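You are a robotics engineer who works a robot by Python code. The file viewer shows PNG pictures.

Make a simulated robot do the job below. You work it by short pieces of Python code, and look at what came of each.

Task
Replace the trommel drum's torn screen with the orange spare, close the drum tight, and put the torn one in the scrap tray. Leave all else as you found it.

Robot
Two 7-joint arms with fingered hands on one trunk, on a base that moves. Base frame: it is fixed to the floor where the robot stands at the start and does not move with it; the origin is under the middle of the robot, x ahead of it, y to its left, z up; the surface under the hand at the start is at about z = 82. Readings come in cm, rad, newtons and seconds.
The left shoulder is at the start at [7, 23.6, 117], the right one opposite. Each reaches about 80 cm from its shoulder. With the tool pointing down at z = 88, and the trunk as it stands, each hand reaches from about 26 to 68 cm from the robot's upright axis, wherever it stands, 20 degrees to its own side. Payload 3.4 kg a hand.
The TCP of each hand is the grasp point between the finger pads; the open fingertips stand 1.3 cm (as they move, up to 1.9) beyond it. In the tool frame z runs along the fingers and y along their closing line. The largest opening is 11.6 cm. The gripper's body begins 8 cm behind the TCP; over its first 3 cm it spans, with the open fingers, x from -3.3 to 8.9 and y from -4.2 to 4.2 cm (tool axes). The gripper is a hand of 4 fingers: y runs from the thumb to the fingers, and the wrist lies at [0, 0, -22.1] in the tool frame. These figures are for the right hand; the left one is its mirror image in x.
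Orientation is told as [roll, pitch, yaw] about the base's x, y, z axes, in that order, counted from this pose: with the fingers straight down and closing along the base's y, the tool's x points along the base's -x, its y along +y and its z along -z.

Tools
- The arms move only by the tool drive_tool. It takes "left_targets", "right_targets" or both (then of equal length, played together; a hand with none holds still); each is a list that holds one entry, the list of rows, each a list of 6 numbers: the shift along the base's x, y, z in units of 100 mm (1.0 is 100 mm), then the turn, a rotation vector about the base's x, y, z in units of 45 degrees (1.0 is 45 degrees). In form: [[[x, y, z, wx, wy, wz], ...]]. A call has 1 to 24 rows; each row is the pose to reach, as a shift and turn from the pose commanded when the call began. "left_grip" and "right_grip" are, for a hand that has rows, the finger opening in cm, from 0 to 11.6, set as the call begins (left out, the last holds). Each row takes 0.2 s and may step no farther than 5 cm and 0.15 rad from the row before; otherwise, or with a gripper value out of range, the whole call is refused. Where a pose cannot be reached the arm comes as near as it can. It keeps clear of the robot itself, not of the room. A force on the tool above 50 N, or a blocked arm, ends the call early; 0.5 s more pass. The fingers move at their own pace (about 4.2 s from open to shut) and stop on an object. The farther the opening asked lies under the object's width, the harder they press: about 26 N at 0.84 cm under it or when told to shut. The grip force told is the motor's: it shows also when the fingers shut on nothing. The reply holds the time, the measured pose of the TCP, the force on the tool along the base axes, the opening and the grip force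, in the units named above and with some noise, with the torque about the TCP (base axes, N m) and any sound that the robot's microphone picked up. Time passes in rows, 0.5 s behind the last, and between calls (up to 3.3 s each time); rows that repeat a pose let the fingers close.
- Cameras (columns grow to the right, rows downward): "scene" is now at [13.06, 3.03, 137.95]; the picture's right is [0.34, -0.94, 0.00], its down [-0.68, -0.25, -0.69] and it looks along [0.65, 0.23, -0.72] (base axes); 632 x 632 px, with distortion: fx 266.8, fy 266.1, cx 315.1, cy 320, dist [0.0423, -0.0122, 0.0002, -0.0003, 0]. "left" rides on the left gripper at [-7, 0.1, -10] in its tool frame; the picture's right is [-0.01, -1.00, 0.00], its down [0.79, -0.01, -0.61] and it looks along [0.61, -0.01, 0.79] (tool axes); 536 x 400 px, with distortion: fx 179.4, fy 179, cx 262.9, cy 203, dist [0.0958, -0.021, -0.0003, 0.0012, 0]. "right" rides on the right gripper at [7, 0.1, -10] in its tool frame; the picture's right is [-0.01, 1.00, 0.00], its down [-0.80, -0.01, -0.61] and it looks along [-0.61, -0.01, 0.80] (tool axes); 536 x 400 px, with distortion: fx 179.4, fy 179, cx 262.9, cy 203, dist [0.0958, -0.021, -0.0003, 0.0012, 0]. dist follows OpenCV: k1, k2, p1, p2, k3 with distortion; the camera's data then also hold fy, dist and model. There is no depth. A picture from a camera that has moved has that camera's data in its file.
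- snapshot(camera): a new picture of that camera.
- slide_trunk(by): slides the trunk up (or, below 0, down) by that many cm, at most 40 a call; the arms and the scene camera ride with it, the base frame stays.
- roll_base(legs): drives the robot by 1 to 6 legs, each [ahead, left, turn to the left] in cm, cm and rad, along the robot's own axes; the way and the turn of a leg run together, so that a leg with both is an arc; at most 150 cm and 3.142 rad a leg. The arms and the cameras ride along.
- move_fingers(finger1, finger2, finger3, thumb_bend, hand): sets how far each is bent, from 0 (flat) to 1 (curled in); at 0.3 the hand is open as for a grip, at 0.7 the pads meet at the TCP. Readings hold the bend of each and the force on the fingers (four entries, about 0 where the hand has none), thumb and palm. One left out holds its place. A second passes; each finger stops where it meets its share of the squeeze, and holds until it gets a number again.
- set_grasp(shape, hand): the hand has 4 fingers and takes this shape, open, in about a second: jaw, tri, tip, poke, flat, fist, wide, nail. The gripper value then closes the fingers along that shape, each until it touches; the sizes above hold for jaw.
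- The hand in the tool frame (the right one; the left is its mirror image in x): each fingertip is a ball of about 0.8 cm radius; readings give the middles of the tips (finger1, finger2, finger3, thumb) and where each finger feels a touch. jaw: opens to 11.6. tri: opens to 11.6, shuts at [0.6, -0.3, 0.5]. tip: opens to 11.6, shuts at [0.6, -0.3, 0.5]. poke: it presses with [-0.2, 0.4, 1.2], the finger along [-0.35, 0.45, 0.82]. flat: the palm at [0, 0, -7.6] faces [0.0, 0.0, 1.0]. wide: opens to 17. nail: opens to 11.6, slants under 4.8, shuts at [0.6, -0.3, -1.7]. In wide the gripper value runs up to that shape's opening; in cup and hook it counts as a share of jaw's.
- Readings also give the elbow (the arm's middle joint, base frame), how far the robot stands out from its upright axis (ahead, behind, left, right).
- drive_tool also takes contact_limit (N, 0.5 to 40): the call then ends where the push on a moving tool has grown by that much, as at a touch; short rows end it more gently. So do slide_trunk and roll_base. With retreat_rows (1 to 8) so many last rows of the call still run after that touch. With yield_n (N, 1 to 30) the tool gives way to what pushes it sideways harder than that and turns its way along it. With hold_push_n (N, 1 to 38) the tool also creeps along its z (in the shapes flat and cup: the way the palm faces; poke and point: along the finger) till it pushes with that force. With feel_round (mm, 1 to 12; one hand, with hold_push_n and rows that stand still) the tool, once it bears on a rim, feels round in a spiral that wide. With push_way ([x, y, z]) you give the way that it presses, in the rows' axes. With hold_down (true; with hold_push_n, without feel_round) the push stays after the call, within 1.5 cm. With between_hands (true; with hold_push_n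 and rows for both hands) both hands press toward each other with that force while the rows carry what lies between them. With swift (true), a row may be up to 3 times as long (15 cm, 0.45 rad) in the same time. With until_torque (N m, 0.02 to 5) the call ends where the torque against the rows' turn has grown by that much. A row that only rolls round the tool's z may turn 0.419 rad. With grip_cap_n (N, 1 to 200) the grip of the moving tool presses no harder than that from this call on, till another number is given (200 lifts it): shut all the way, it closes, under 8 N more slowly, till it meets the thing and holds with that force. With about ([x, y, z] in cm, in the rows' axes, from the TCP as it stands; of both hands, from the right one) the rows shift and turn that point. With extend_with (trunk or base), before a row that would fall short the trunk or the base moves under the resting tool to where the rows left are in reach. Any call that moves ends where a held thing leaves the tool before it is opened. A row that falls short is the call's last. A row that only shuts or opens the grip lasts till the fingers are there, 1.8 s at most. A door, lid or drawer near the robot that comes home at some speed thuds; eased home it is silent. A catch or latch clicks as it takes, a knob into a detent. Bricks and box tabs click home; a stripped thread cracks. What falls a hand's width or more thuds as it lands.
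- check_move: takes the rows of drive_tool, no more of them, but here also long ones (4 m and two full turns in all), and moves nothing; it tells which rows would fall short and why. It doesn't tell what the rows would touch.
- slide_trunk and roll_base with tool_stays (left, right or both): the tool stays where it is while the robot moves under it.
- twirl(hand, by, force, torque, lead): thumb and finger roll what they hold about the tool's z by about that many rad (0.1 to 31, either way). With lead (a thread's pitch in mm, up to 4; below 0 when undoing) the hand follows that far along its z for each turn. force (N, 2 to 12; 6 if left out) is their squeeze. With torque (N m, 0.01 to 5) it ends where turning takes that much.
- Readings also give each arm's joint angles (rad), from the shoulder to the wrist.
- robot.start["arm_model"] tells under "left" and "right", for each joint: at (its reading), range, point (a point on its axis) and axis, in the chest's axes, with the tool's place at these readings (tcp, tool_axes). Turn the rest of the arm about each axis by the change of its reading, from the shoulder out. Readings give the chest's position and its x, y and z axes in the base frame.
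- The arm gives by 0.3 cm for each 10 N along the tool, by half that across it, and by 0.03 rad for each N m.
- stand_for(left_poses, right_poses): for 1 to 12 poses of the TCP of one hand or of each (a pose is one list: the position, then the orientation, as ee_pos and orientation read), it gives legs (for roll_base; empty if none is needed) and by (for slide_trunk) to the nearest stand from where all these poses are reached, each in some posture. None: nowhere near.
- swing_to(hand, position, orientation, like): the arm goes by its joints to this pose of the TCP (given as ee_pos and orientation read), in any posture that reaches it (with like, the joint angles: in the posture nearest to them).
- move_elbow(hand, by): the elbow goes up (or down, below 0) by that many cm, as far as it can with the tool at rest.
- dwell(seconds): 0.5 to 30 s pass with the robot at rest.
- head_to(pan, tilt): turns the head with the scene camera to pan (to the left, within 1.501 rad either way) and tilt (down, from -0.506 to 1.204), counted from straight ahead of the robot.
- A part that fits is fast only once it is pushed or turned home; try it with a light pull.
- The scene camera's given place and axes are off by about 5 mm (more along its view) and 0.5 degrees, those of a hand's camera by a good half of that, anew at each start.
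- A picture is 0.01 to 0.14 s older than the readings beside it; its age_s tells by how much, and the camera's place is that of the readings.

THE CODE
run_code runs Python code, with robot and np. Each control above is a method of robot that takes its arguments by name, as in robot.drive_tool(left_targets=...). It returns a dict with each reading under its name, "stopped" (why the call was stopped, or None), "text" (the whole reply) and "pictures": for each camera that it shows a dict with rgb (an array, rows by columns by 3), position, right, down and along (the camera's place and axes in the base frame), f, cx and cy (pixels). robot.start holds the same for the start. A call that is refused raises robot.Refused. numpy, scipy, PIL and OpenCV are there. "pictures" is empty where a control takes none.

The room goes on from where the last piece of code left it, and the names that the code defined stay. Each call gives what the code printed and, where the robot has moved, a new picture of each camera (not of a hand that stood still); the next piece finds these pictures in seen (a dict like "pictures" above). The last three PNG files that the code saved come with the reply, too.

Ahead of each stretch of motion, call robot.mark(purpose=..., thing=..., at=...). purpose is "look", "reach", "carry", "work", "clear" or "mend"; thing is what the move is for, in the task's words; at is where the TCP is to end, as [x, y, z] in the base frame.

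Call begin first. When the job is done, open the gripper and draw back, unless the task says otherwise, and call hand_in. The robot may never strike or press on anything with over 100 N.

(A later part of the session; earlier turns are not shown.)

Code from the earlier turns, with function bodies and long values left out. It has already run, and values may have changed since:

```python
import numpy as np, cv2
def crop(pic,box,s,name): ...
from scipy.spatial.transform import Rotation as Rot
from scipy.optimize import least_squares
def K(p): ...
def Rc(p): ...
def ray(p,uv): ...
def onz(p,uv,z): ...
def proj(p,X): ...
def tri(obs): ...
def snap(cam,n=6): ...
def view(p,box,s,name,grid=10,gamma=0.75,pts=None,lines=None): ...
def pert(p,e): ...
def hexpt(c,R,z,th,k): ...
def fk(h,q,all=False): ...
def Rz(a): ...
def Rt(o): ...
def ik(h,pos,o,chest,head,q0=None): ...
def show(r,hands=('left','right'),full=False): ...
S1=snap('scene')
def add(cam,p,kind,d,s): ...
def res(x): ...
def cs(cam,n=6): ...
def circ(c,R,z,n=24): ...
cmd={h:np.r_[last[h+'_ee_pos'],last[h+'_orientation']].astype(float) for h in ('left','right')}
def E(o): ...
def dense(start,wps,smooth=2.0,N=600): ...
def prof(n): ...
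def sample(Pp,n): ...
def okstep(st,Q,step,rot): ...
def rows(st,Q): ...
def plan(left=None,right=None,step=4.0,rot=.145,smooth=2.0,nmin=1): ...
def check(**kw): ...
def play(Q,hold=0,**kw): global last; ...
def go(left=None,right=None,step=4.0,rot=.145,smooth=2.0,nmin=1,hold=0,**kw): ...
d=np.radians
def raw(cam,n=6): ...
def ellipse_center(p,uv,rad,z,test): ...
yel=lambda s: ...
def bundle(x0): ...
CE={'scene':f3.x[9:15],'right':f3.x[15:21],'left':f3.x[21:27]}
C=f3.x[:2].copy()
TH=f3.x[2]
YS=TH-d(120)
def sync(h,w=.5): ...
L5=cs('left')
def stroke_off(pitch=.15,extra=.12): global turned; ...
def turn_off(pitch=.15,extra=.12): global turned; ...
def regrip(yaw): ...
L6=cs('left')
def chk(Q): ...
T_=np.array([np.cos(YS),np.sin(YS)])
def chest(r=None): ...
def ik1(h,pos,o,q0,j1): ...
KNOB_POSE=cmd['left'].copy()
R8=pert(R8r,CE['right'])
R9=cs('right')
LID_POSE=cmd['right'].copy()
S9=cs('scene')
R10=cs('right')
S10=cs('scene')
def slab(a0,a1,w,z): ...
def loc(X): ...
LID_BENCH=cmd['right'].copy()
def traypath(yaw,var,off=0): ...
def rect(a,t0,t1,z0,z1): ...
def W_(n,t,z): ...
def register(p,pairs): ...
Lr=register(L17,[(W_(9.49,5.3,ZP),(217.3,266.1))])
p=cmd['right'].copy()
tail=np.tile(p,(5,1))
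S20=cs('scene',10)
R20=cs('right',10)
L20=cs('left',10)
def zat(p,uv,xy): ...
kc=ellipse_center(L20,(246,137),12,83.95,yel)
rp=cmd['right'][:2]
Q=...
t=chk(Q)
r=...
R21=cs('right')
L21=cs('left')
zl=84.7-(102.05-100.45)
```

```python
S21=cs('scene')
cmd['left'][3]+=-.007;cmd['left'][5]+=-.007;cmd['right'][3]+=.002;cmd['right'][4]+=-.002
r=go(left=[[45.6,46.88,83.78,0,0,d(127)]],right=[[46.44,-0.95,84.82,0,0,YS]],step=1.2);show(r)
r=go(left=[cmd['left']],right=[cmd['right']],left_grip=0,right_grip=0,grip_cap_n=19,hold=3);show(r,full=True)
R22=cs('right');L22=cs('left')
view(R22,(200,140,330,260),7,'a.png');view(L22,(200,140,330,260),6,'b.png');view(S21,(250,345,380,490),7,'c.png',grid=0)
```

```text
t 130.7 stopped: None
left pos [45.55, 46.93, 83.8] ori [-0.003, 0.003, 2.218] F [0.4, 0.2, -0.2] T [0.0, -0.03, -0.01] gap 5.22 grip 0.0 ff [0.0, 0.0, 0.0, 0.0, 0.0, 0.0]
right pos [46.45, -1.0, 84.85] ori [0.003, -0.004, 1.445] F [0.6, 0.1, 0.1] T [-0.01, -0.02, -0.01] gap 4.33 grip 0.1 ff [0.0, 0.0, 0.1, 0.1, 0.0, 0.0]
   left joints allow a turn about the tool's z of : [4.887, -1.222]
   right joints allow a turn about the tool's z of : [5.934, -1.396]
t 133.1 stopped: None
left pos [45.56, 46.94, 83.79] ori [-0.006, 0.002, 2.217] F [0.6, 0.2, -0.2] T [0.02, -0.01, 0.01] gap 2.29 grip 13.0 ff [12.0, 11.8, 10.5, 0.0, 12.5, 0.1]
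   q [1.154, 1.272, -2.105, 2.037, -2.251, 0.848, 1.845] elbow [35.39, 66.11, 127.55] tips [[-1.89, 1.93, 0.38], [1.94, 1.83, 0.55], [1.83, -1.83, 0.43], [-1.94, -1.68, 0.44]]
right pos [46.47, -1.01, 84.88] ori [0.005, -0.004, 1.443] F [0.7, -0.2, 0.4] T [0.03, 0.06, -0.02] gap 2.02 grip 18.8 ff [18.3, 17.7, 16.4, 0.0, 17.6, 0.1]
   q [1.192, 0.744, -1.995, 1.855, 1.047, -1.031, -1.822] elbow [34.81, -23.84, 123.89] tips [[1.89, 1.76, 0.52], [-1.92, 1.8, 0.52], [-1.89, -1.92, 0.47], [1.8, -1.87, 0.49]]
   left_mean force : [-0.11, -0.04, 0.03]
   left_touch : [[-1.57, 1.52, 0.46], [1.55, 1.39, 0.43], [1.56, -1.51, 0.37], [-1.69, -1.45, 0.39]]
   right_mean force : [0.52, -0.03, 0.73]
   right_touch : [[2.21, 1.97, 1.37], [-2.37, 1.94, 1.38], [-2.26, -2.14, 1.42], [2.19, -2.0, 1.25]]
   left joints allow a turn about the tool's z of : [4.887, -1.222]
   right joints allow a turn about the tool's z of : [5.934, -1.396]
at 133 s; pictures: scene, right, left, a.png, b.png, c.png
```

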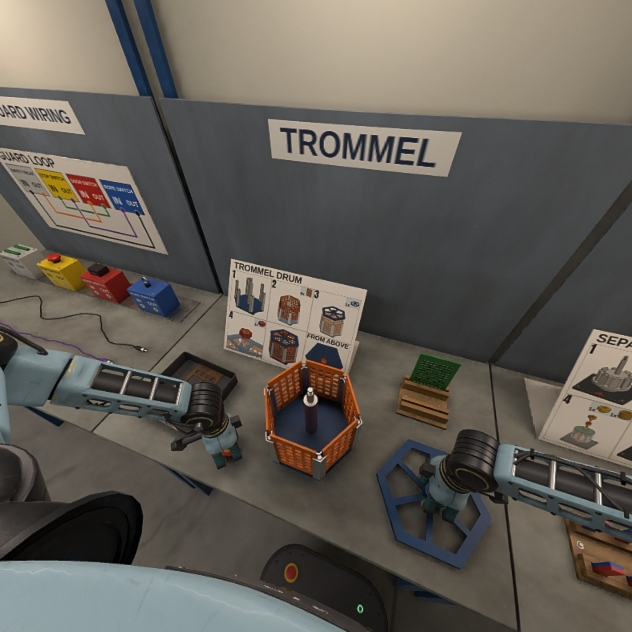

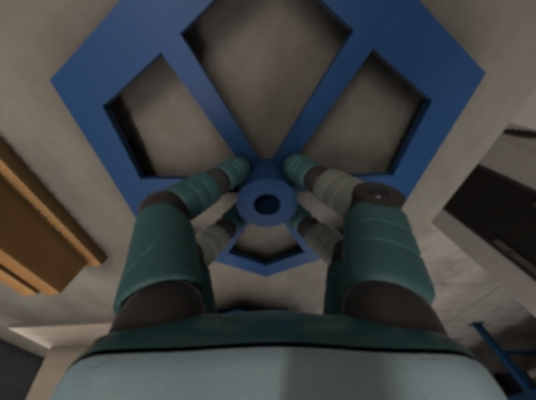

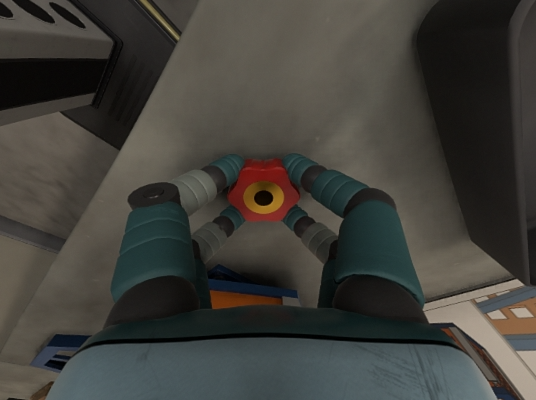

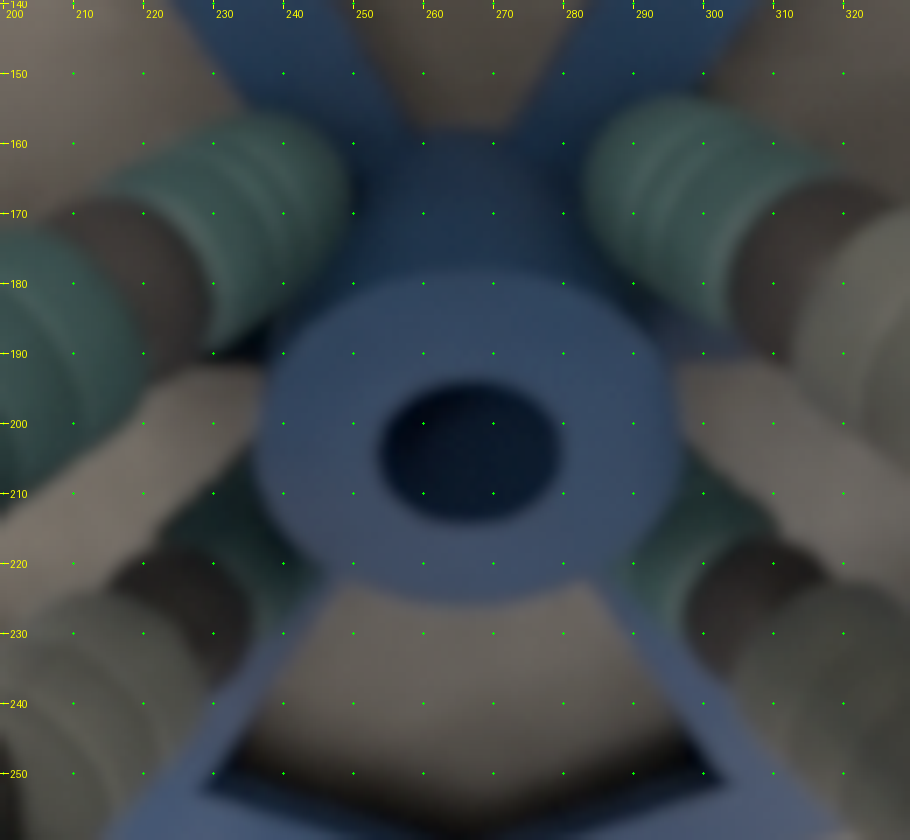

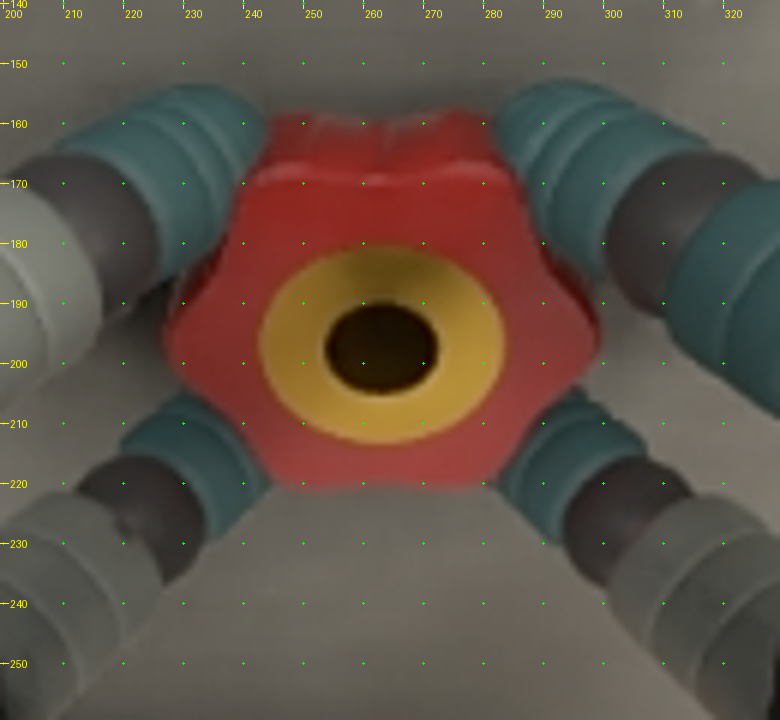

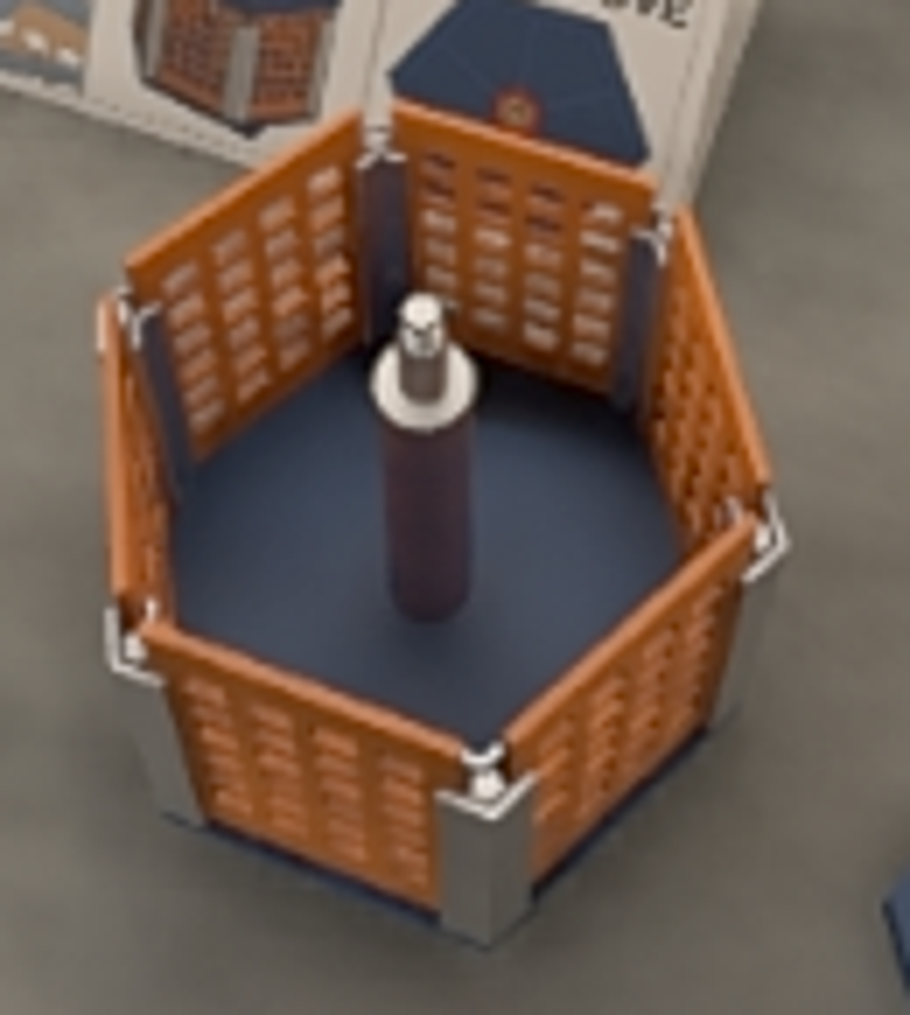

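```python
robot.mark(purpose='mend',thing='drum lid',at=[46.42,-0.95,85.1])
r=go(right=[cmd['right']],right_grip=3.0)
r=go(right=[[46.42,-0.95,85.1,0,0,YS]]);show(r,['right'])
r=go(right=[cmd['right']],right_grip=0,grip_cap_n=19,hold=2);show(r,full=True)
R22=cs('right');view(R22,(200,140,330,260),7,'a.png')
```

```text
t 134.8 stopped: None
right pos [46.51, -0.98, 85.1] ori [0.003, -0.004, 1.445] F [0.6, -0.3, 0.3] T [-0.01, -0.04, -0.03] gap 3.15 grip 0.0 ff [0.1, 0.1, 0.0, 0.0, 0.0, 0.0]
   left_touch : [[-1.6, 1.46, 0.4], [1.61, 1.47, 0.49], [1.54, -1.36, 0.37], [-1.69, -1.37, 0.45]]
   right joints allow a turn about the tool's z of : [5.934, -1.396]
t 136.8 stopped: None
left pos [45.58, 46.87, 83.73] ori [-0.006, 0.002, 2.217] F [-0.8, 0.1, -1.0] T [0.0, -0.04, -0.01] gap 2.29 grip 13.5 ff [12.2, 13.1, 12.1, 0.0, 13.4, 0.0]
   q [1.152, 1.271, -2.105, 2.04, -2.255, 0.852, 1.85] elbow [35.39, 66.11, 127.55] tips [[-1.89, 1.93, 0.38], [1.94, 1.83, 0.55], [1.83, -1.83, 0.43], [-1.94, -1.68, 0.44]]
right pos [46.46, -1.0, 85.1] ori [0.003, -0.004, 1.445] F [0.2, 0.3, 0.3] T [-0.03, 0.0, 0.02] gap 1.66 grip 15.8 ff [13.8, 13.5, 12.9, 0.0, 14.4, 0.0]
   q [1.196, 0.749, -1.995, 1.866, 1.045, -1.037, -1.82] elbow [34.49, -24.2, 123.93] tips [[1.9, 1.45, 0.46], [-1.95, 1.42, 0.45], [-1.89, -1.41, 0.45], [1.92, -1.45, 0.4]]
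   left_mean force : [-0.25, -0.03, 0.01]
   left_touch : [[-1.63, 1.49, 0.36], [1.59, 1.44, 0.55], [1.6, -1.28, 0.42], [-1.62, -1.42, 0.44]]
   right_mean force : [0.48, -0.14, 0.33]
   right_touch : [[1.51, 1.08, 0.41], [-1.49, 1.1, 0.4], [-1.5, -1.11, 0.45], [1.6, -1.15, 0.41]]
   right joints allow a turn about the tool's z of : [5.934, -1.396]
at 137 s; pictures: scene, right, a.png
```

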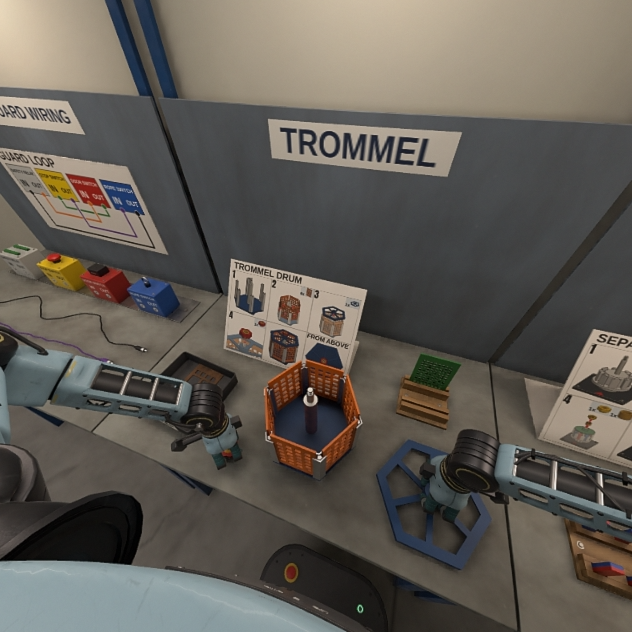

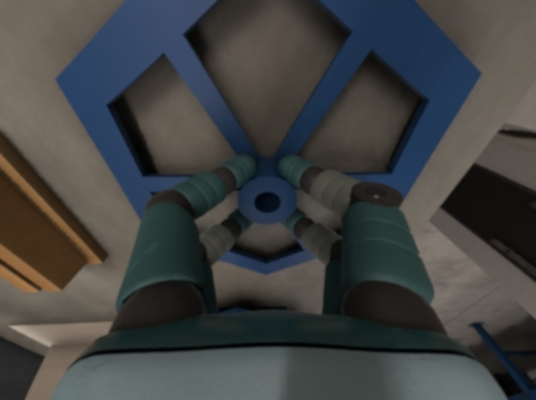

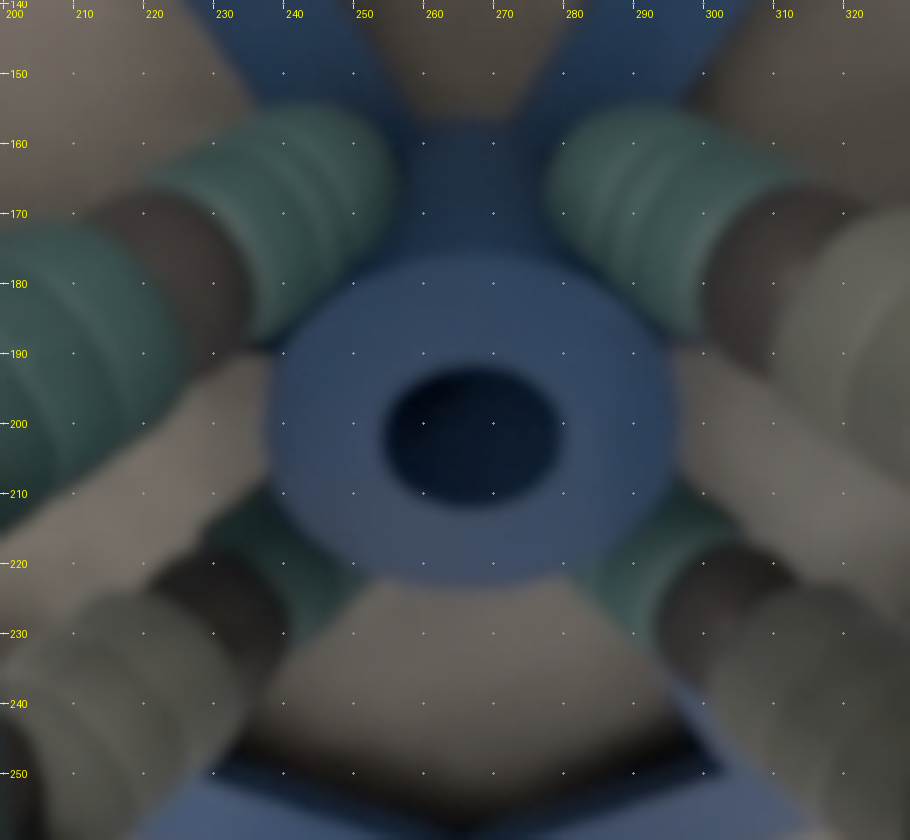

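```python
LP=np.array([53.95,28.09])
robot.mark(purpose='carry',thing='drum lid',at=[*LP,102.15])
Q=plan(left=[[45.8,47.3,90,0,0,d(127)],[50.5,50.5,103.5,0,0,d(127)]],right=[[46.42,-0.95,92,0,0,YS],[47,-0.5,108.5,0,0,YS],[50,14,110.8,0,0,YS],[*LP,110.5,0,0,YS],[*LP,108.2,0,0,YS]],smooth=1.0)
print(np.c_[Q['right'][:,:3],np.linalg.norm(Q['right'][:,:2]-C,axis=1)]);t=chk(Q);print(t)
if 'every row' in t:
    r=play(Q);show(r,full=True)
R23=cs('right');S23=cs('scene');L23=cs('left')
view(R23,(130,30,400,290),3.8,'a.png',grid=20);view(S23,(245,320,385,490),6,'b.png');view(R23,(225,105,305,235),8,'c.png',lines=[circ(C,.6,104.2),circ(C,1.5,100.0)])
```

```text
[[ 46.42   -0.95   87.008  29.97 ]
 [ 46.422  -0.948  90.824  29.968]
 [ 46.513  -0.878  94.638  29.877]
 [ 46.647  -0.774  98.451  29.743]
 [ 46.781  -0.67  102.263  29.609]
 [ 46.915  -0.564 106.074  29.474]
 [ 47.285   0.881 108.681  27.983]
 [ 48.042   4.538 109.299  24.251]
 [ 48.806   8.231 109.885  20.484]
 [ 49.571  11.924 110.47   16.718]
 [ 50.452  15.608 110.762  12.932]
 [ 51.481  19.282 110.688   9.117]
 [ 52.511  22.956 110.609   5.301]
 [ 53.533  26.603 110.503   1.514]
 [ 53.929  28.014 109.394   0.053]
 [ 53.95   28.09  108.2     0.036]]
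every row is in reach
t 140.7 stopped: None
left pos [50.58, 50.51, 103.57] ori [-0.006, 0.001, 2.22] F [0.5, 0.1, -0.5] T [0.01, -0.06, 0.0] gap 2.31 grip 18.7 ff [17.9, 18.2, 17.5, 0.0, 17.9, 0.0]
   q [1.564, 1.656, -1.824, 2.292, -1.754, 1.372, 1.431] elbow [27.21, 69.25, 132.17] tips [[-1.89, 1.93, 0.38], [1.88, 1.78, 0.39], [1.83, -1.83, 0.43], [-1.94, -1.68, 0.44]]
right pos [54.03, 28.24, 108.24] ori [0.004, 0.004, 1.445] F [1.3, 0.0, -3.8] T [-0.02, 0.04, -0.02] gap 1.66 grip 19.2 ff [17.2, 17.5, 16.1, 0.0, 18.2, 0.1]
   q [1.585, -0.171, -1.665, 1.309, 1.607, -1.484, -1.667] elbow [44.32, -0.67, 133.02] tips [[1.9, 1.45, 0.46], [-1.95, 1.42, 0.45], [-1.89, -1.41, 0.45], [1.92, -1.45, 0.4]]
   left_touch : [[-1.63, 1.53, 0.38], [1.67, 1.46, 0.31], [1.64, -1.27, 0.51], [-1.69, -1.38, 0.44]]
   right_touch : [[1.51, 1.13, 0.38], [-1.5, 1.12, 0.4], [-1.51, -0.98, 0.34], [1.59, -1.0, 0.41]]
   left joints allow a turn about the tool's z of : [4.363, -1.571]
   right joints allow a turn about the tool's z of : [4.712, -1.222]
at 141 s; pictures: scene, right, left, a.png, b.png, c.png
```

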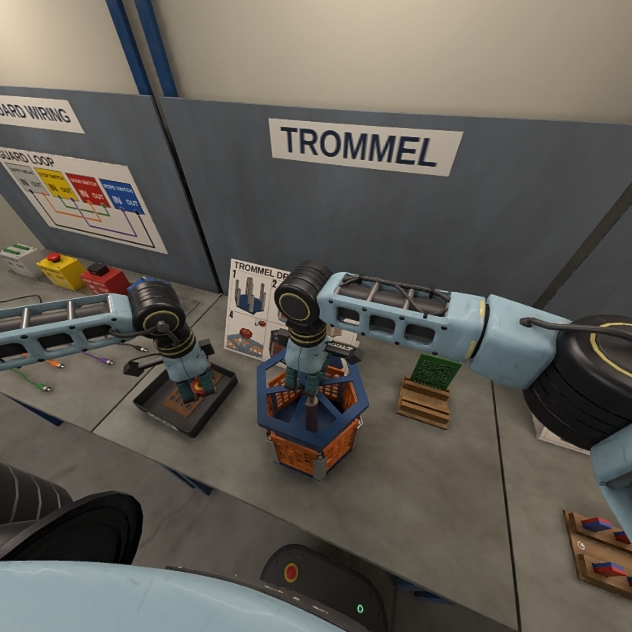

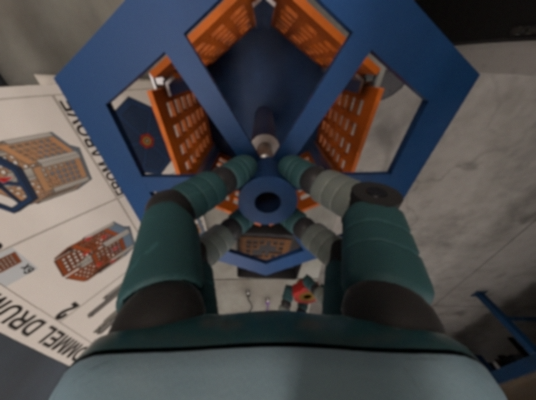

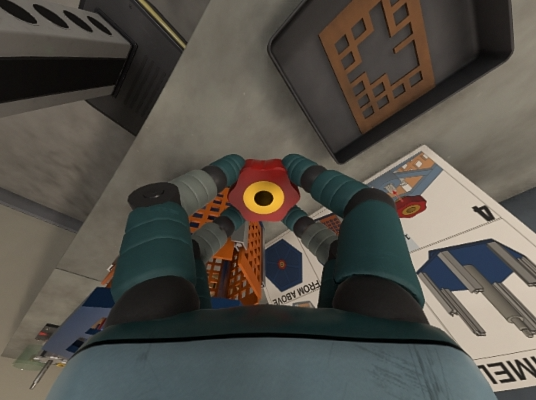

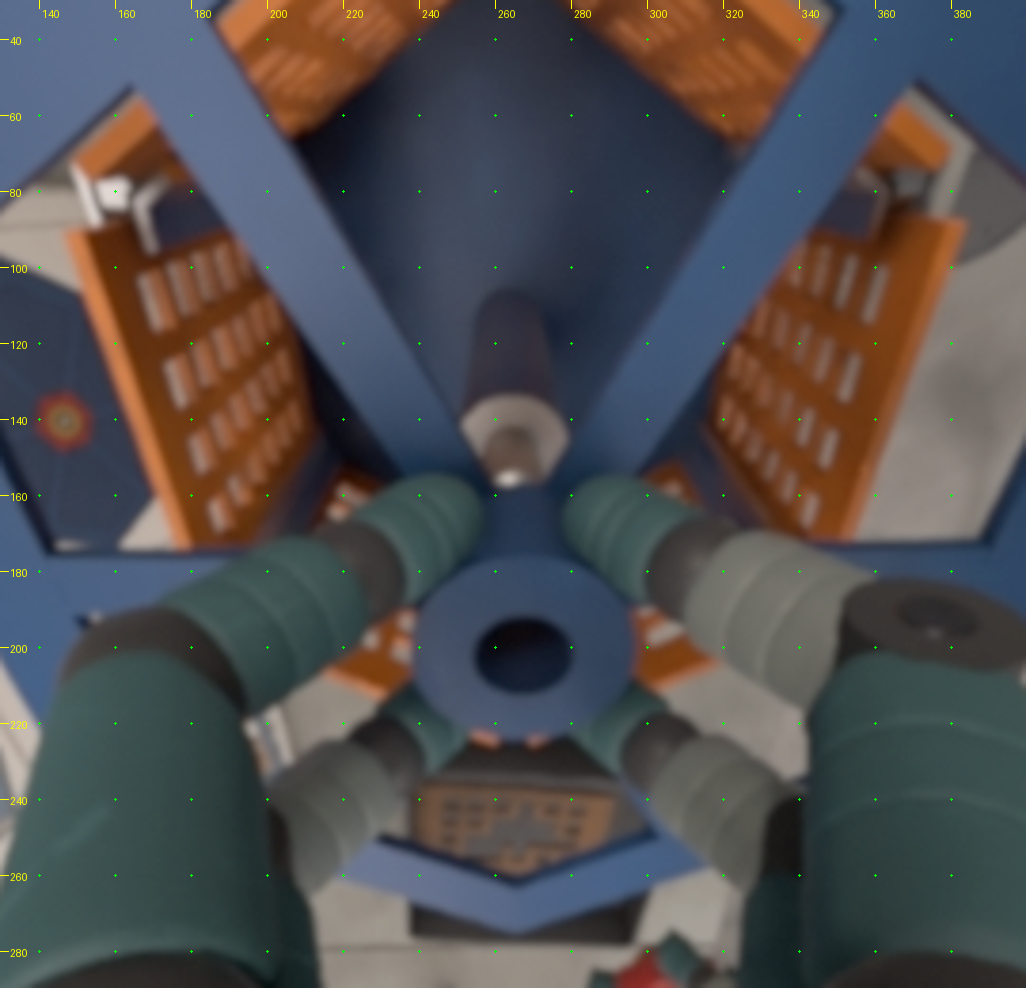

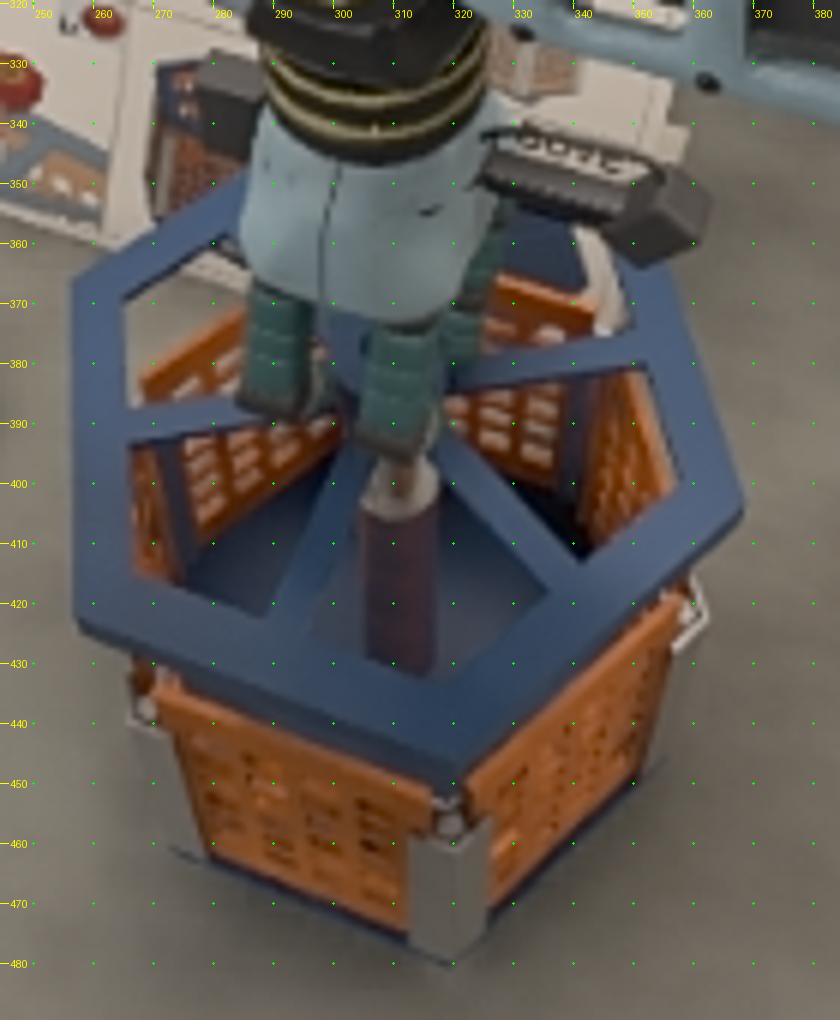

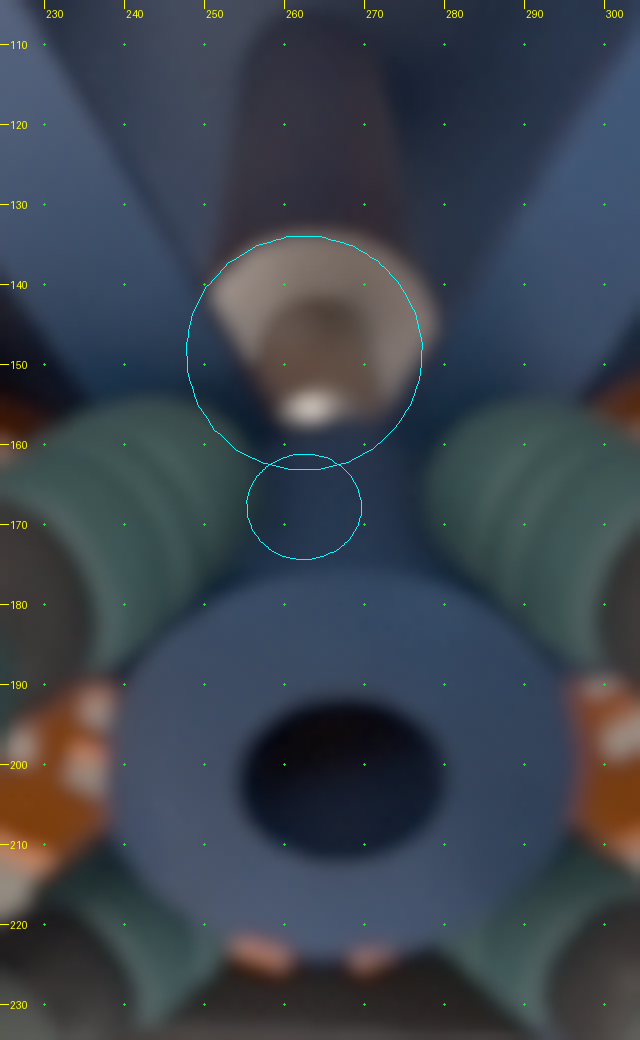

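```python
def edgefit(p,x0,parts):
    # fit a rigid pose (xyz + rotvec) of line/circle samples to image gradients
    img=cv2.GaussianBlur(p['rgb'].astype(np.float32),(0,0),.7)
    from scipy.ndimage import map_coordinates as mc
    x=np.array(x0,float)
    for it in range(4):
        M=[];Rr_=Rot.from_rotvec(x[3:]).as_matrix()
        for P0,Tg in parts:
            a=proj(p,x[:3]+Rr_@P0)[0];b=proj(p,x[:3]+Rr_@(P0+.05*Tg))[0];t=(b-a)/np.linalg.norm(b-a);n=np.array([-t[1],t[0]])
            if not(6<a[0]<img.shape[1]-6 and 6<a[1]<img.shape[0]-6): continue
            s=np.arange(-4,4.01,.25) if it<2 else np.arange(-2,2.01,.125);uv=a+s[:,None]*n
            v=np.stack([mc(img[...,k],uv[:,::-1].T,order=3,prefilter=False) for k in range(3)],1);g=np.linalg.norm(np.gradient(v,s,axis=0),axis=1);i=g.argmax()
            if 0<i<len(s)-1 and g[i]>5: M.append((P0,uv[i],n))
        Pm=np.array([m[0] for m in M]);Um=np.array([m[1] for m in M]);Nm=np.array([m[2] for m in M])
        g=least_squares(lambda x:((proj(p,x[:3]+Pm@Rot.from_rotvec(x[3:]).as_matrix().T)-Um)*Nm).sum(1),x,loss='cauchy',f_scale=.5);x=g.x
    return x,len(M),np.median(abs(g.fun))
def lidparts():
    Pp=[]
    for R_ in (11.99,9.89):
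        for k in range(6):
            a=hexpt([0,0],R_,0,TH,k);b=hexpt([0,0],R_,0,TH,k+1)
            for s in np.linspace(.05,.95,14):
                if R_<10 and abs(s-.5)<.1: continue
                Pp.append((a+(b-a)*s,(b-a)/np.linalg.norm(b-a)))
    for R_ in (.8,1.88):
        for a in np.linspace(0,6.28,20,endpoint=False): Pp.append((np.array([R_*np.cos(a),R_*np.sin(a),2.28]),np.array([-np.sin(a),np.cos(a),0])))
    return Pp
LPARTS=lidparts()
for nme,p,z in (('R8 closed',R8,100.45),('R9 closed',R9,100.45),('R10',R10,108.35),('R23',R23,106.55),('S1',pert(S1,CE['scene']),100.45),('S10',S10,108.35),('S23',S23,106.55)):
    print(nme,*edgefit(p,[*C,z,0,0,0],LPARTS))
for nme,p,u in (('R10',R10,[(168.3,82),(359.5,78.5)]),('R23',R23,[(159.5,80.5),(369,77.8)])):
    a,b=[onz(p,v,97.95) for v in u];print(nme,loc(a),loc(b),loc((a+b)/2))
sh=lambda s:(s[...,0]>60)&(s[...,0]>s[...,2])
print(onz(R10,(263.7,143),99.9),onz(R23,(264.3,147.7),99.9))
```

```text
R8 closed [ 53.921  28.02  100.524   0.     -0.004   0.001] 129 0.25584316837759924
R9 closed [ 53.853  27.91  100.691  -0.     -0.007  -0.013] 114 0.25542036944052243
R10 [ 53.94   28.033 108.539  -0.004  -0.002  -0.002] 116 0.2498373743377152
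R23 [ 53.701  28.212 106.537  -0.006  -0.013  -0.004] 118 0.2500350480561579
S1 [ 53.82   27.991 100.687   0.004  -0.004  -0.001] 163 0.12232880683371675
S10 [ 53.911  27.992 108.557   0.003  -0.005  -0.005] 138 0.1376123370496718
S23 [ 53.857  28.22  106.618  -0.016  -0.016  -0.013] 138 0.27548256066043597
R10 [-9.323 -5.389 97.95 ] [ 9.313 -5.39  97.95 ] [-0.005 -5.39  97.95 ]
R23 [-9.102 -5.358 97.95 ] [ 9.411 -5.358 97.95 ] [ 0.155 -5.358 97.95 ]
[53.954 27.882 99.9  ] [53.763 27.94  99.9  ]
at 141 s; pictures: none, as the robot has not moved
```

```python
p=cmd['right'].copy();p[:2]+=[.09,-.16];p[3:]=(Rot.from_rotvec([.007,.010,.003])*E(p[3:])).as_euler('xyz')
zs=np.r_[107.9,107.6,107.2,106.8,106.4,106,105.5,105,104.5,104,103.5,103.1,102.8,102.55,102.3,102.1,101.9,101.7]
Qr=np.tile(p,(len(zs),1));Qr[:,2]=zs
r=play({'right':Qr},contact_limit=7);show(r,['right'],True)
R24=cs('right');S24=cs('scene')
for nme,q,z in (('R24',R24,r['right_ee_pos'][2]-1.65),('S24',S24,r['right_ee_pos'][2]-1.65)): print(nme,*edgefit(q,[*C,z,0,0,0],LPARTS))
view(R24,(200,140,330,260),7,'a.png');view(S24,(245,320,385,490),6,'b.png');view(S9,(245,320,385,490),6,'c.png')
```

```text
t 145.0 stopped: stopped in row 18 (right hand): the force on the tool changed by as much as was asked; the commanded pose now lies on the row's line, as far along as the tool got
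right pos [54.13, 27.98, 102.06] ori [0.007, -0.001, 1.454] F [-1.9, 0.6, -2.3] T [0.0, -0.03, 0.02] gap 1.7 grip 18.8 ff [19.4, 19.3, 17.4, 0.0, 19.1, 0.0]
   q [1.489, -0.176, -1.758, 1.274, 1.548, -1.377, -1.693] elbow [43.9, -0.74, 130.07] tips [[1.92, 1.46, 0.33], [-1.95, 1.42, 0.45], [-1.89, -1.41, 0.45], [1.92, -1.45, 0.4]]
   left_touch : [[-1.69, 1.45, 0.44], [1.55, 1.39, 0.36], [1.56, -1.29, 0.43], [-1.67, -1.39, 0.44]]
   right_touch : [[1.51, 1.14, 0.34], [-1.5, 0.96, 0.41], [-1.42, -1.08, 0.37], [1.64, -0.98, 0.49]]
   right joints allow a turn about the tool's z of : [4.712, -1.222]
   stopped in row 18 (right hand) : the force on the tool changed by as much as was asked; the commanded pose now lies on the row's line, as far along as the tool got
R24 [ 54.004  28.104 100.502   0.001  -0.003   0.003] 114 0.2524313951090351
S24 [ 53.666  27.816 100.837   0.043   0.037   0.011] 143 0.2671854180468842
at 145 s; pictures: scene, right, a.png, b.png, c.png
```

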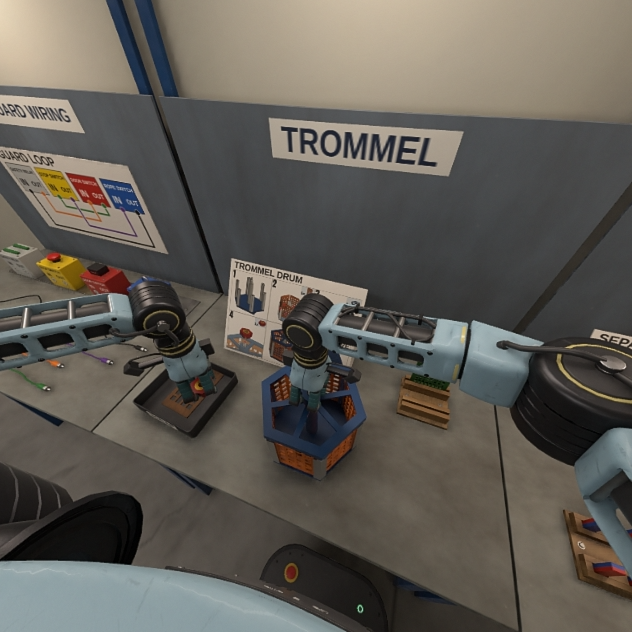

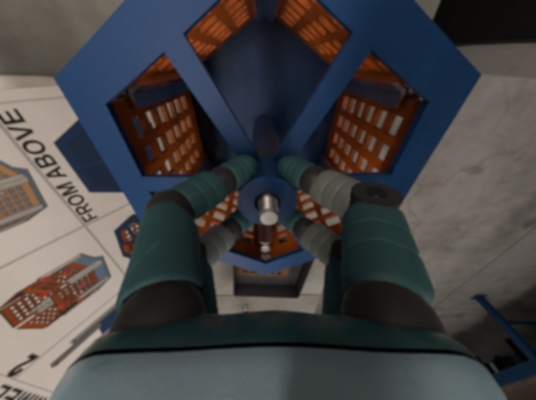

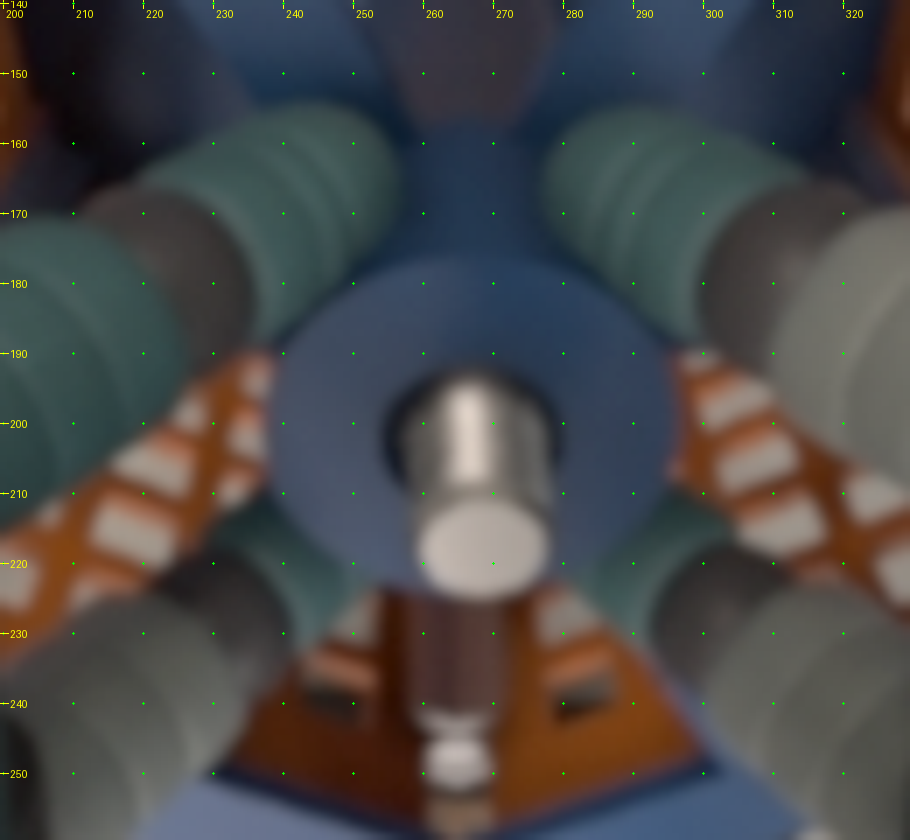

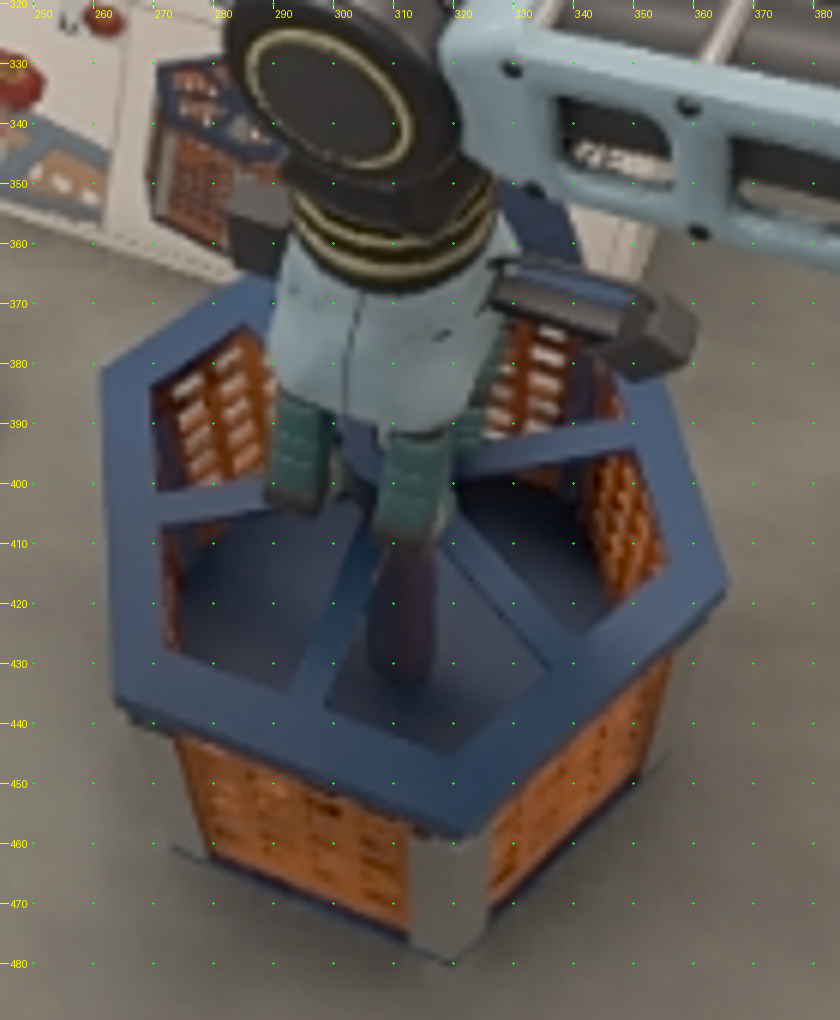

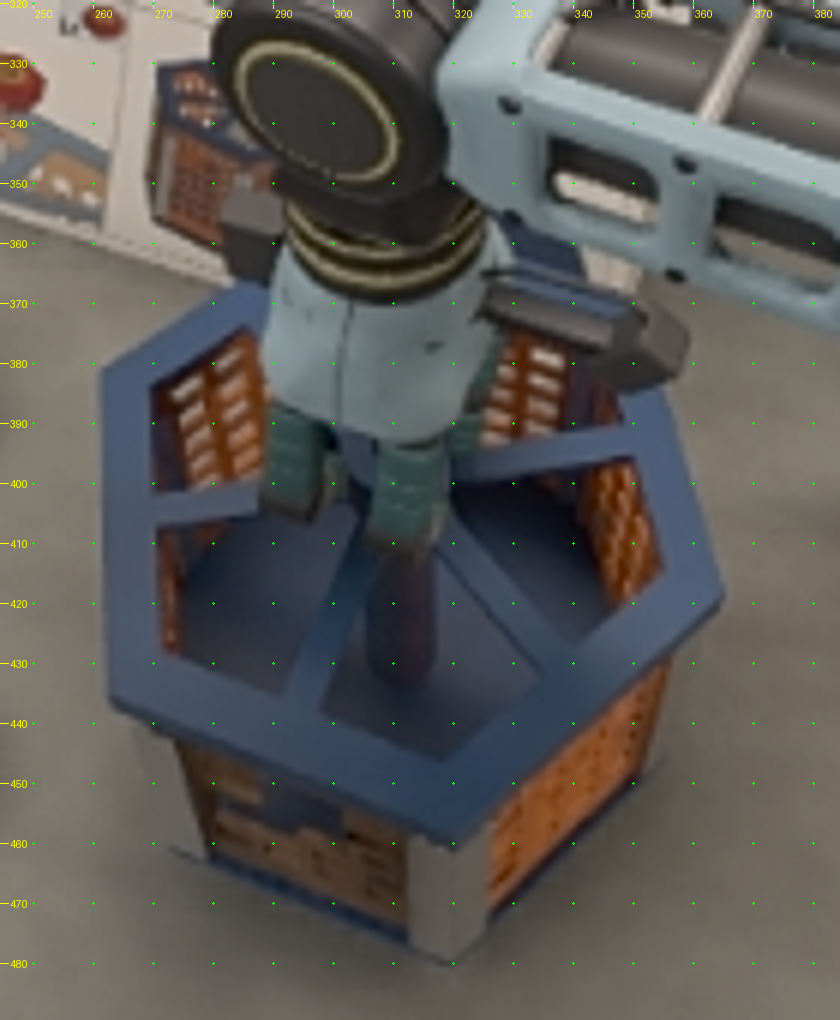

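```python
robot.mark(purpose='clear',thing='drum lid',at=[50,5,110])
r=go(right=[cmd['right']],right_grip=5.0);show(r,['right'])
cmd['left'][3]+=-.005;sync('left',.4)
KP=np.array([53.97,28.06,107.3])
for y in (178,170,160,150):
    print(y,chk(plan(left=[[52,44,108.5,0,0,d(140)],[*KP[:2],109.5,0,0,d(y)],[*KP[:2],105,0,0,d(y)]]))[:150])
for y in (-130,-150,-170):
    print(y,chk(plan(left=[[52,44,108.5,0,0,d(140)],[*KP[:2],109.5,0,0,d(160)],[*KP[:2],105,0,0,d(160)],[*KP[:2],105,0,0,d(y)]]))[:150])
```

```text
t 146.7 stopped: None
right pos [54.11, 27.95, 102.04] ori [0.007, -0.003, 1.454] F [-0.8, 0.4, 0.5] T [-0.01, 0.01, -0.02] gap 5.16 grip 0.0 ff [0.1, 0.1, 0.0, 0.0, 0.0, 0.0]
   left_mean force : [0.05, 0.07, -0.43]
   left_touch : [[-1.58, 1.52, 0.39], [1.63, 1.42, 0.36], [1.6, -1.36, 0.46], [-1.7, -1.35, 0.36]]
   right_mean force : [-0.23, 0.33, -0.19]
   right joints allow a turn about the tool's z of : [4.712, -1.222]
178 left hand would fall short: row 6, 7, 8, 9, 10 (row 6: the arm would meet the other arm; short by 1.4 cm and 0.052 rad; the last pose is in reach with
170 left hand would fall short: row 6, 7, 8, 9 (row 6: the arm would meet the other arm; short by 3.8 cm and 0.122 rad; the last pose is in reach with the
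160 left hand would fall short: row 6, 7, 8, 9 (row 6: the arm would meet the other arm; short by 3.7 cm and 0.087 rad; the last pose is in reach with the
150 left hand would fall short: row 6, 7, 8, 9 (row 6: the arm would meet the other arm; short by 3.6 cm and 0.035 rad; the last pose is in reach with the
-130 left hand would fall short: row 3, 4, 5, 6, 7, 8, 9, 10, 11, 12, 13, 14, 15, 16, 17, 18, 19, 20, 21, 22, 23, 24 (row 3: the arm would meet the other a
-150 left hand would fall short: row 4, 5, 6, 7, 8, 9, 10, 11, 12, 13, 14, 15, 16, 17, 18, 19, 20, 21, 22, 23, 24 (row 4: the arm would meet the other arm;
-170 left hand would fall short: row 3, 4, 5, 6, 7, 8, 9, 10, 11, 12, 13, 14, 15, 16, 17, 18, 19, 20, 21, 22, 23, 24 (row 3: the arm would meet the other a
at 147 s; pictures: scene, right
```

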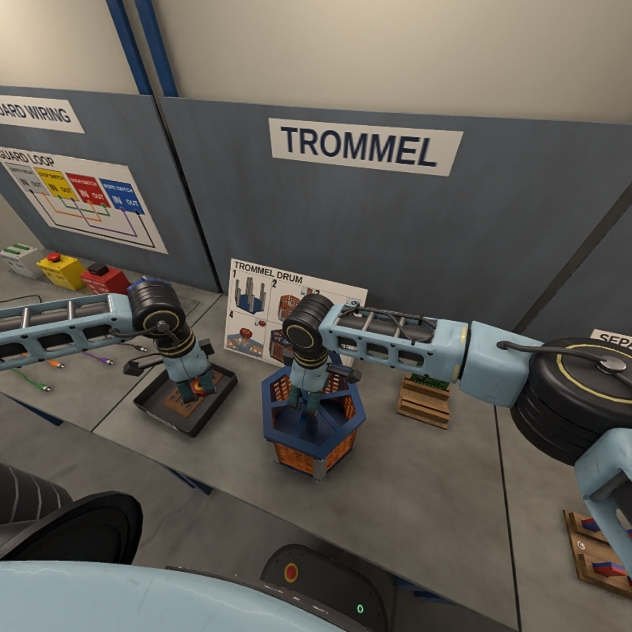

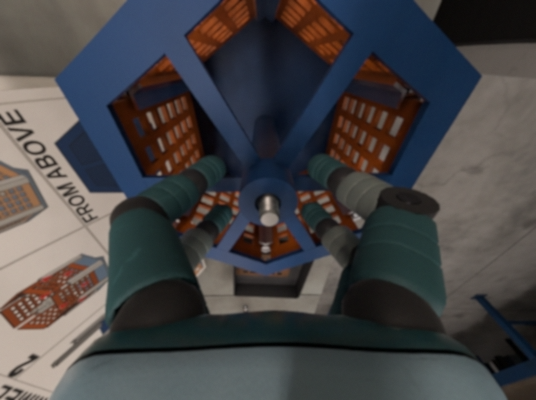

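```python
RW=[[*cmd['right'][:2],108,0,0,YS],[52.5,18,111,0,0,YS],[50.8,4,112,0,0,YS]]
def both(y):
    return plan(left=[[51.5,50,108.5,0,0,d(140)],[KP[0],KP[1]+3,109.8,0,0,d(y)],[*KP[:2],107.2,0,0,d(y)]],right=RW,step=3.2,smooth=1.0)
for y in (178,170,160,150):
    Q=both(y);print(y,chk(Q)[:150])
    for y2 in (y-300,):
        ex=np.array([[*KP[:2],105,0,0,d(a)] for a in np.linspace(y,y2,8)])
        print('  ',y2,chk({'left':np.vstack([Q['left'],ex]),'right':np.vstack([Q['right']]+[Q['right'][-1:]]*8)})[:150])
print(np.c_[Q['left'][:,:3],Q['right'][:,:3],np.linalg.norm(Q['right'][:,:2]-Q['left'][:,:2],axis=1)])
for j1 in (1.0,1.3,1.6): print(ik1('left',[*KP[:2],105],[0,0,0],[1.4,.7,-1.6,2.1,-1.7,1.4,0],j1))
```

```text
178 every row is in reach
   -122 every row is in reach
170 every row is in reach
   -130 every row is in reach
160 every row is in reach
   -140 every row is in reach
150 every row is in reach
   -150 every row is in reach
[[ 50.728  50.399 104.565  54.13   27.98  103.518  22.675]
 [ 51.137  50.186 106.647  54.126  27.956 106.417  22.43 ]
 [ 51.537  49.448 108.348  53.915  26.662 108.355  22.91 ]
 [ 51.908  46.868 108.715  53.47   23.941 109.214  22.98 ]
 [ 52.276  44.049 108.908  53.02   21.181 110.044  22.879]
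 [ 52.644  41.229 109.102  52.576  18.412 110.827  22.817]
 [ 53.011  38.41  109.296  52.203  15.553 111.174  22.871]
 [ 53.379  35.591 109.489  51.852  12.665 111.381  22.977]
 [ 53.745  32.775 109.67   51.501   9.777 111.587  23.108]
 [ 53.961  30.229 109.019  51.151   6.888 111.794  23.509]
 [ 53.97   28.778 107.822  50.917   4.963 111.931  24.01 ]
 [ 53.97   28.06  107.2    50.8     4.    112.     24.268]]
[ 1.     0.755 -1.144  2.074 -1.924  1.772 -0.249]
[ 1.3    0.814 -1.465  2.074 -1.778  1.579 -0.193]
[ 1.6    0.802 -1.786  2.074 -1.648  1.392 -0.166]
at 147 s; pictures: scene
```

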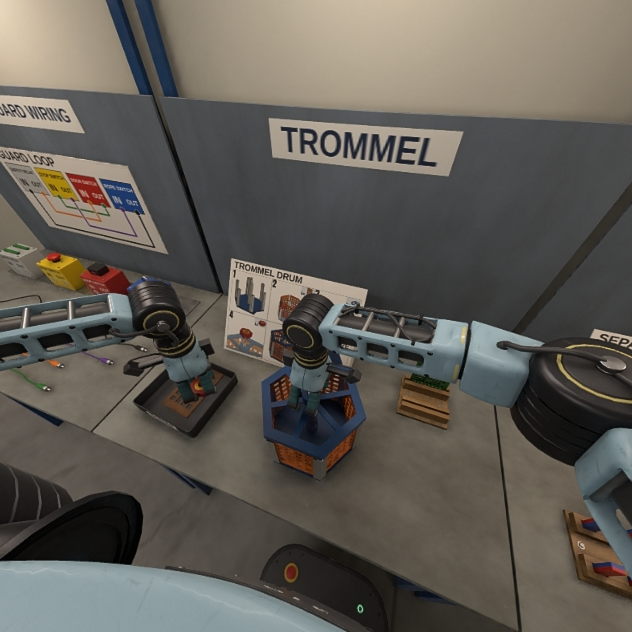

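```python
robot.mark(purpose='carry',thing='drum knob',at=[*KP[:2],105.3])
r=play(both(170),hold=1);show(r,full=True)
L25=cs('left',10);R25=cs('right',10);S25=cs('scene',10)
z=r['left_ee_pos'][2]
kc=ellipse_center(L25,(263,198),26,z+.3,yel);print('knob in hand',kc)
print('lid L25',*edgefit(L25,[*C,100.5,0,0,0],LPARTS));print('lid L6',*edgefit(L6,[*C,100.5,0,0,0],LPARTS));print('lid L5',*edgefit(L5,[*C,100.5,0,0,0],LPARTS))
print('knob L6',ellipse_center(L6,(263,198),26,105.62+.3,yel),'L5',ellipse_center(L5,(263,198),26,104.85+.3,yel))
view(L25,(200,120,330,250),7,'a.png');view(R25,(220,245,300,315),12,'b.png');view(S25,(280,355,340,420),14,'c.png')
```

```text
t 149.9 stopped: None
left pos [53.83, 28.17, 107.22] ori [-0.003, 0.006, 2.968] F [-0.2, 1.2, -0.5] T [0.02, 0.0, 0.01] gap 2.31 grip 13.4 ff [12.8, 13.6, 13.4, 0.1, 13.9, 0.0]
   q [1.607, 0.822, -1.719, 2.108, -1.62, 1.454, 2.813] elbow [45.76, 57.27, 133.26] tips [[-1.89, 1.93, 0.38], [1.88, 1.78, 0.39], [1.83, -1.83, 0.43], [-1.88, -1.87, 0.49]]
right pos [50.82, 3.86, 112.1] ori [0.004, -0.006, 1.437] F [0.3, 0.1, -0.1] T [0.01, 0.01, 0.02] gap 5.14 grip 0.0 ff [0.0, 0.0, 0.0, 0.0, 0.0, 0.0]
   q [1.693, 0.73, -1.649, 2.066, 1.656, -1.525, -1.803] elbow [36.91, -23.53, 135.07] tips [[1.91, 3.32, 0.32], [-1.81, 3.28, 0.49], [-1.83, -3.3, 0.38], [1.98, -3.42, 0.4]]
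   left_touch : [[-1.63, 1.43, 0.33], [1.56, 1.42, 0.37], [1.62, -1.46, 0.38], [-1.68, -1.43, 0.4]]
   left joints allow a turn about the tool's z of : [5.76, -0.175]
   right joints allow a turn about the tool's z of : [4.887, -1.047]
knob in hand (array([54.081, 28.11 ,  1.316]), array([263.648, 198.443]), np.float64(0.00819770258471496))
lid L25 [ 54.21   28.041 100.575  -0.001  -0.001   0.004] 107 0.13251218404618728
lid L6 [ 54.165  27.958 100.601   0.001  -0.003   0.003] 110 0.15063196265265583
lid L5 [ 54.094  27.862 100.539  -0.002  -0.001   0.001] 109 0.13696833498970873
knob L6 (array([54.2  , 27.901,  1.294]), array([262.939, 199.254]), np.float64(0.008751142001523287)) L5 (array([54.146, 27.863,  1.297]), array([263.577, 198.99 ]), np.float64(0.007517154543174316))
at 150 s; pictures: scene, right, left, a.png, b.png, c.png
```

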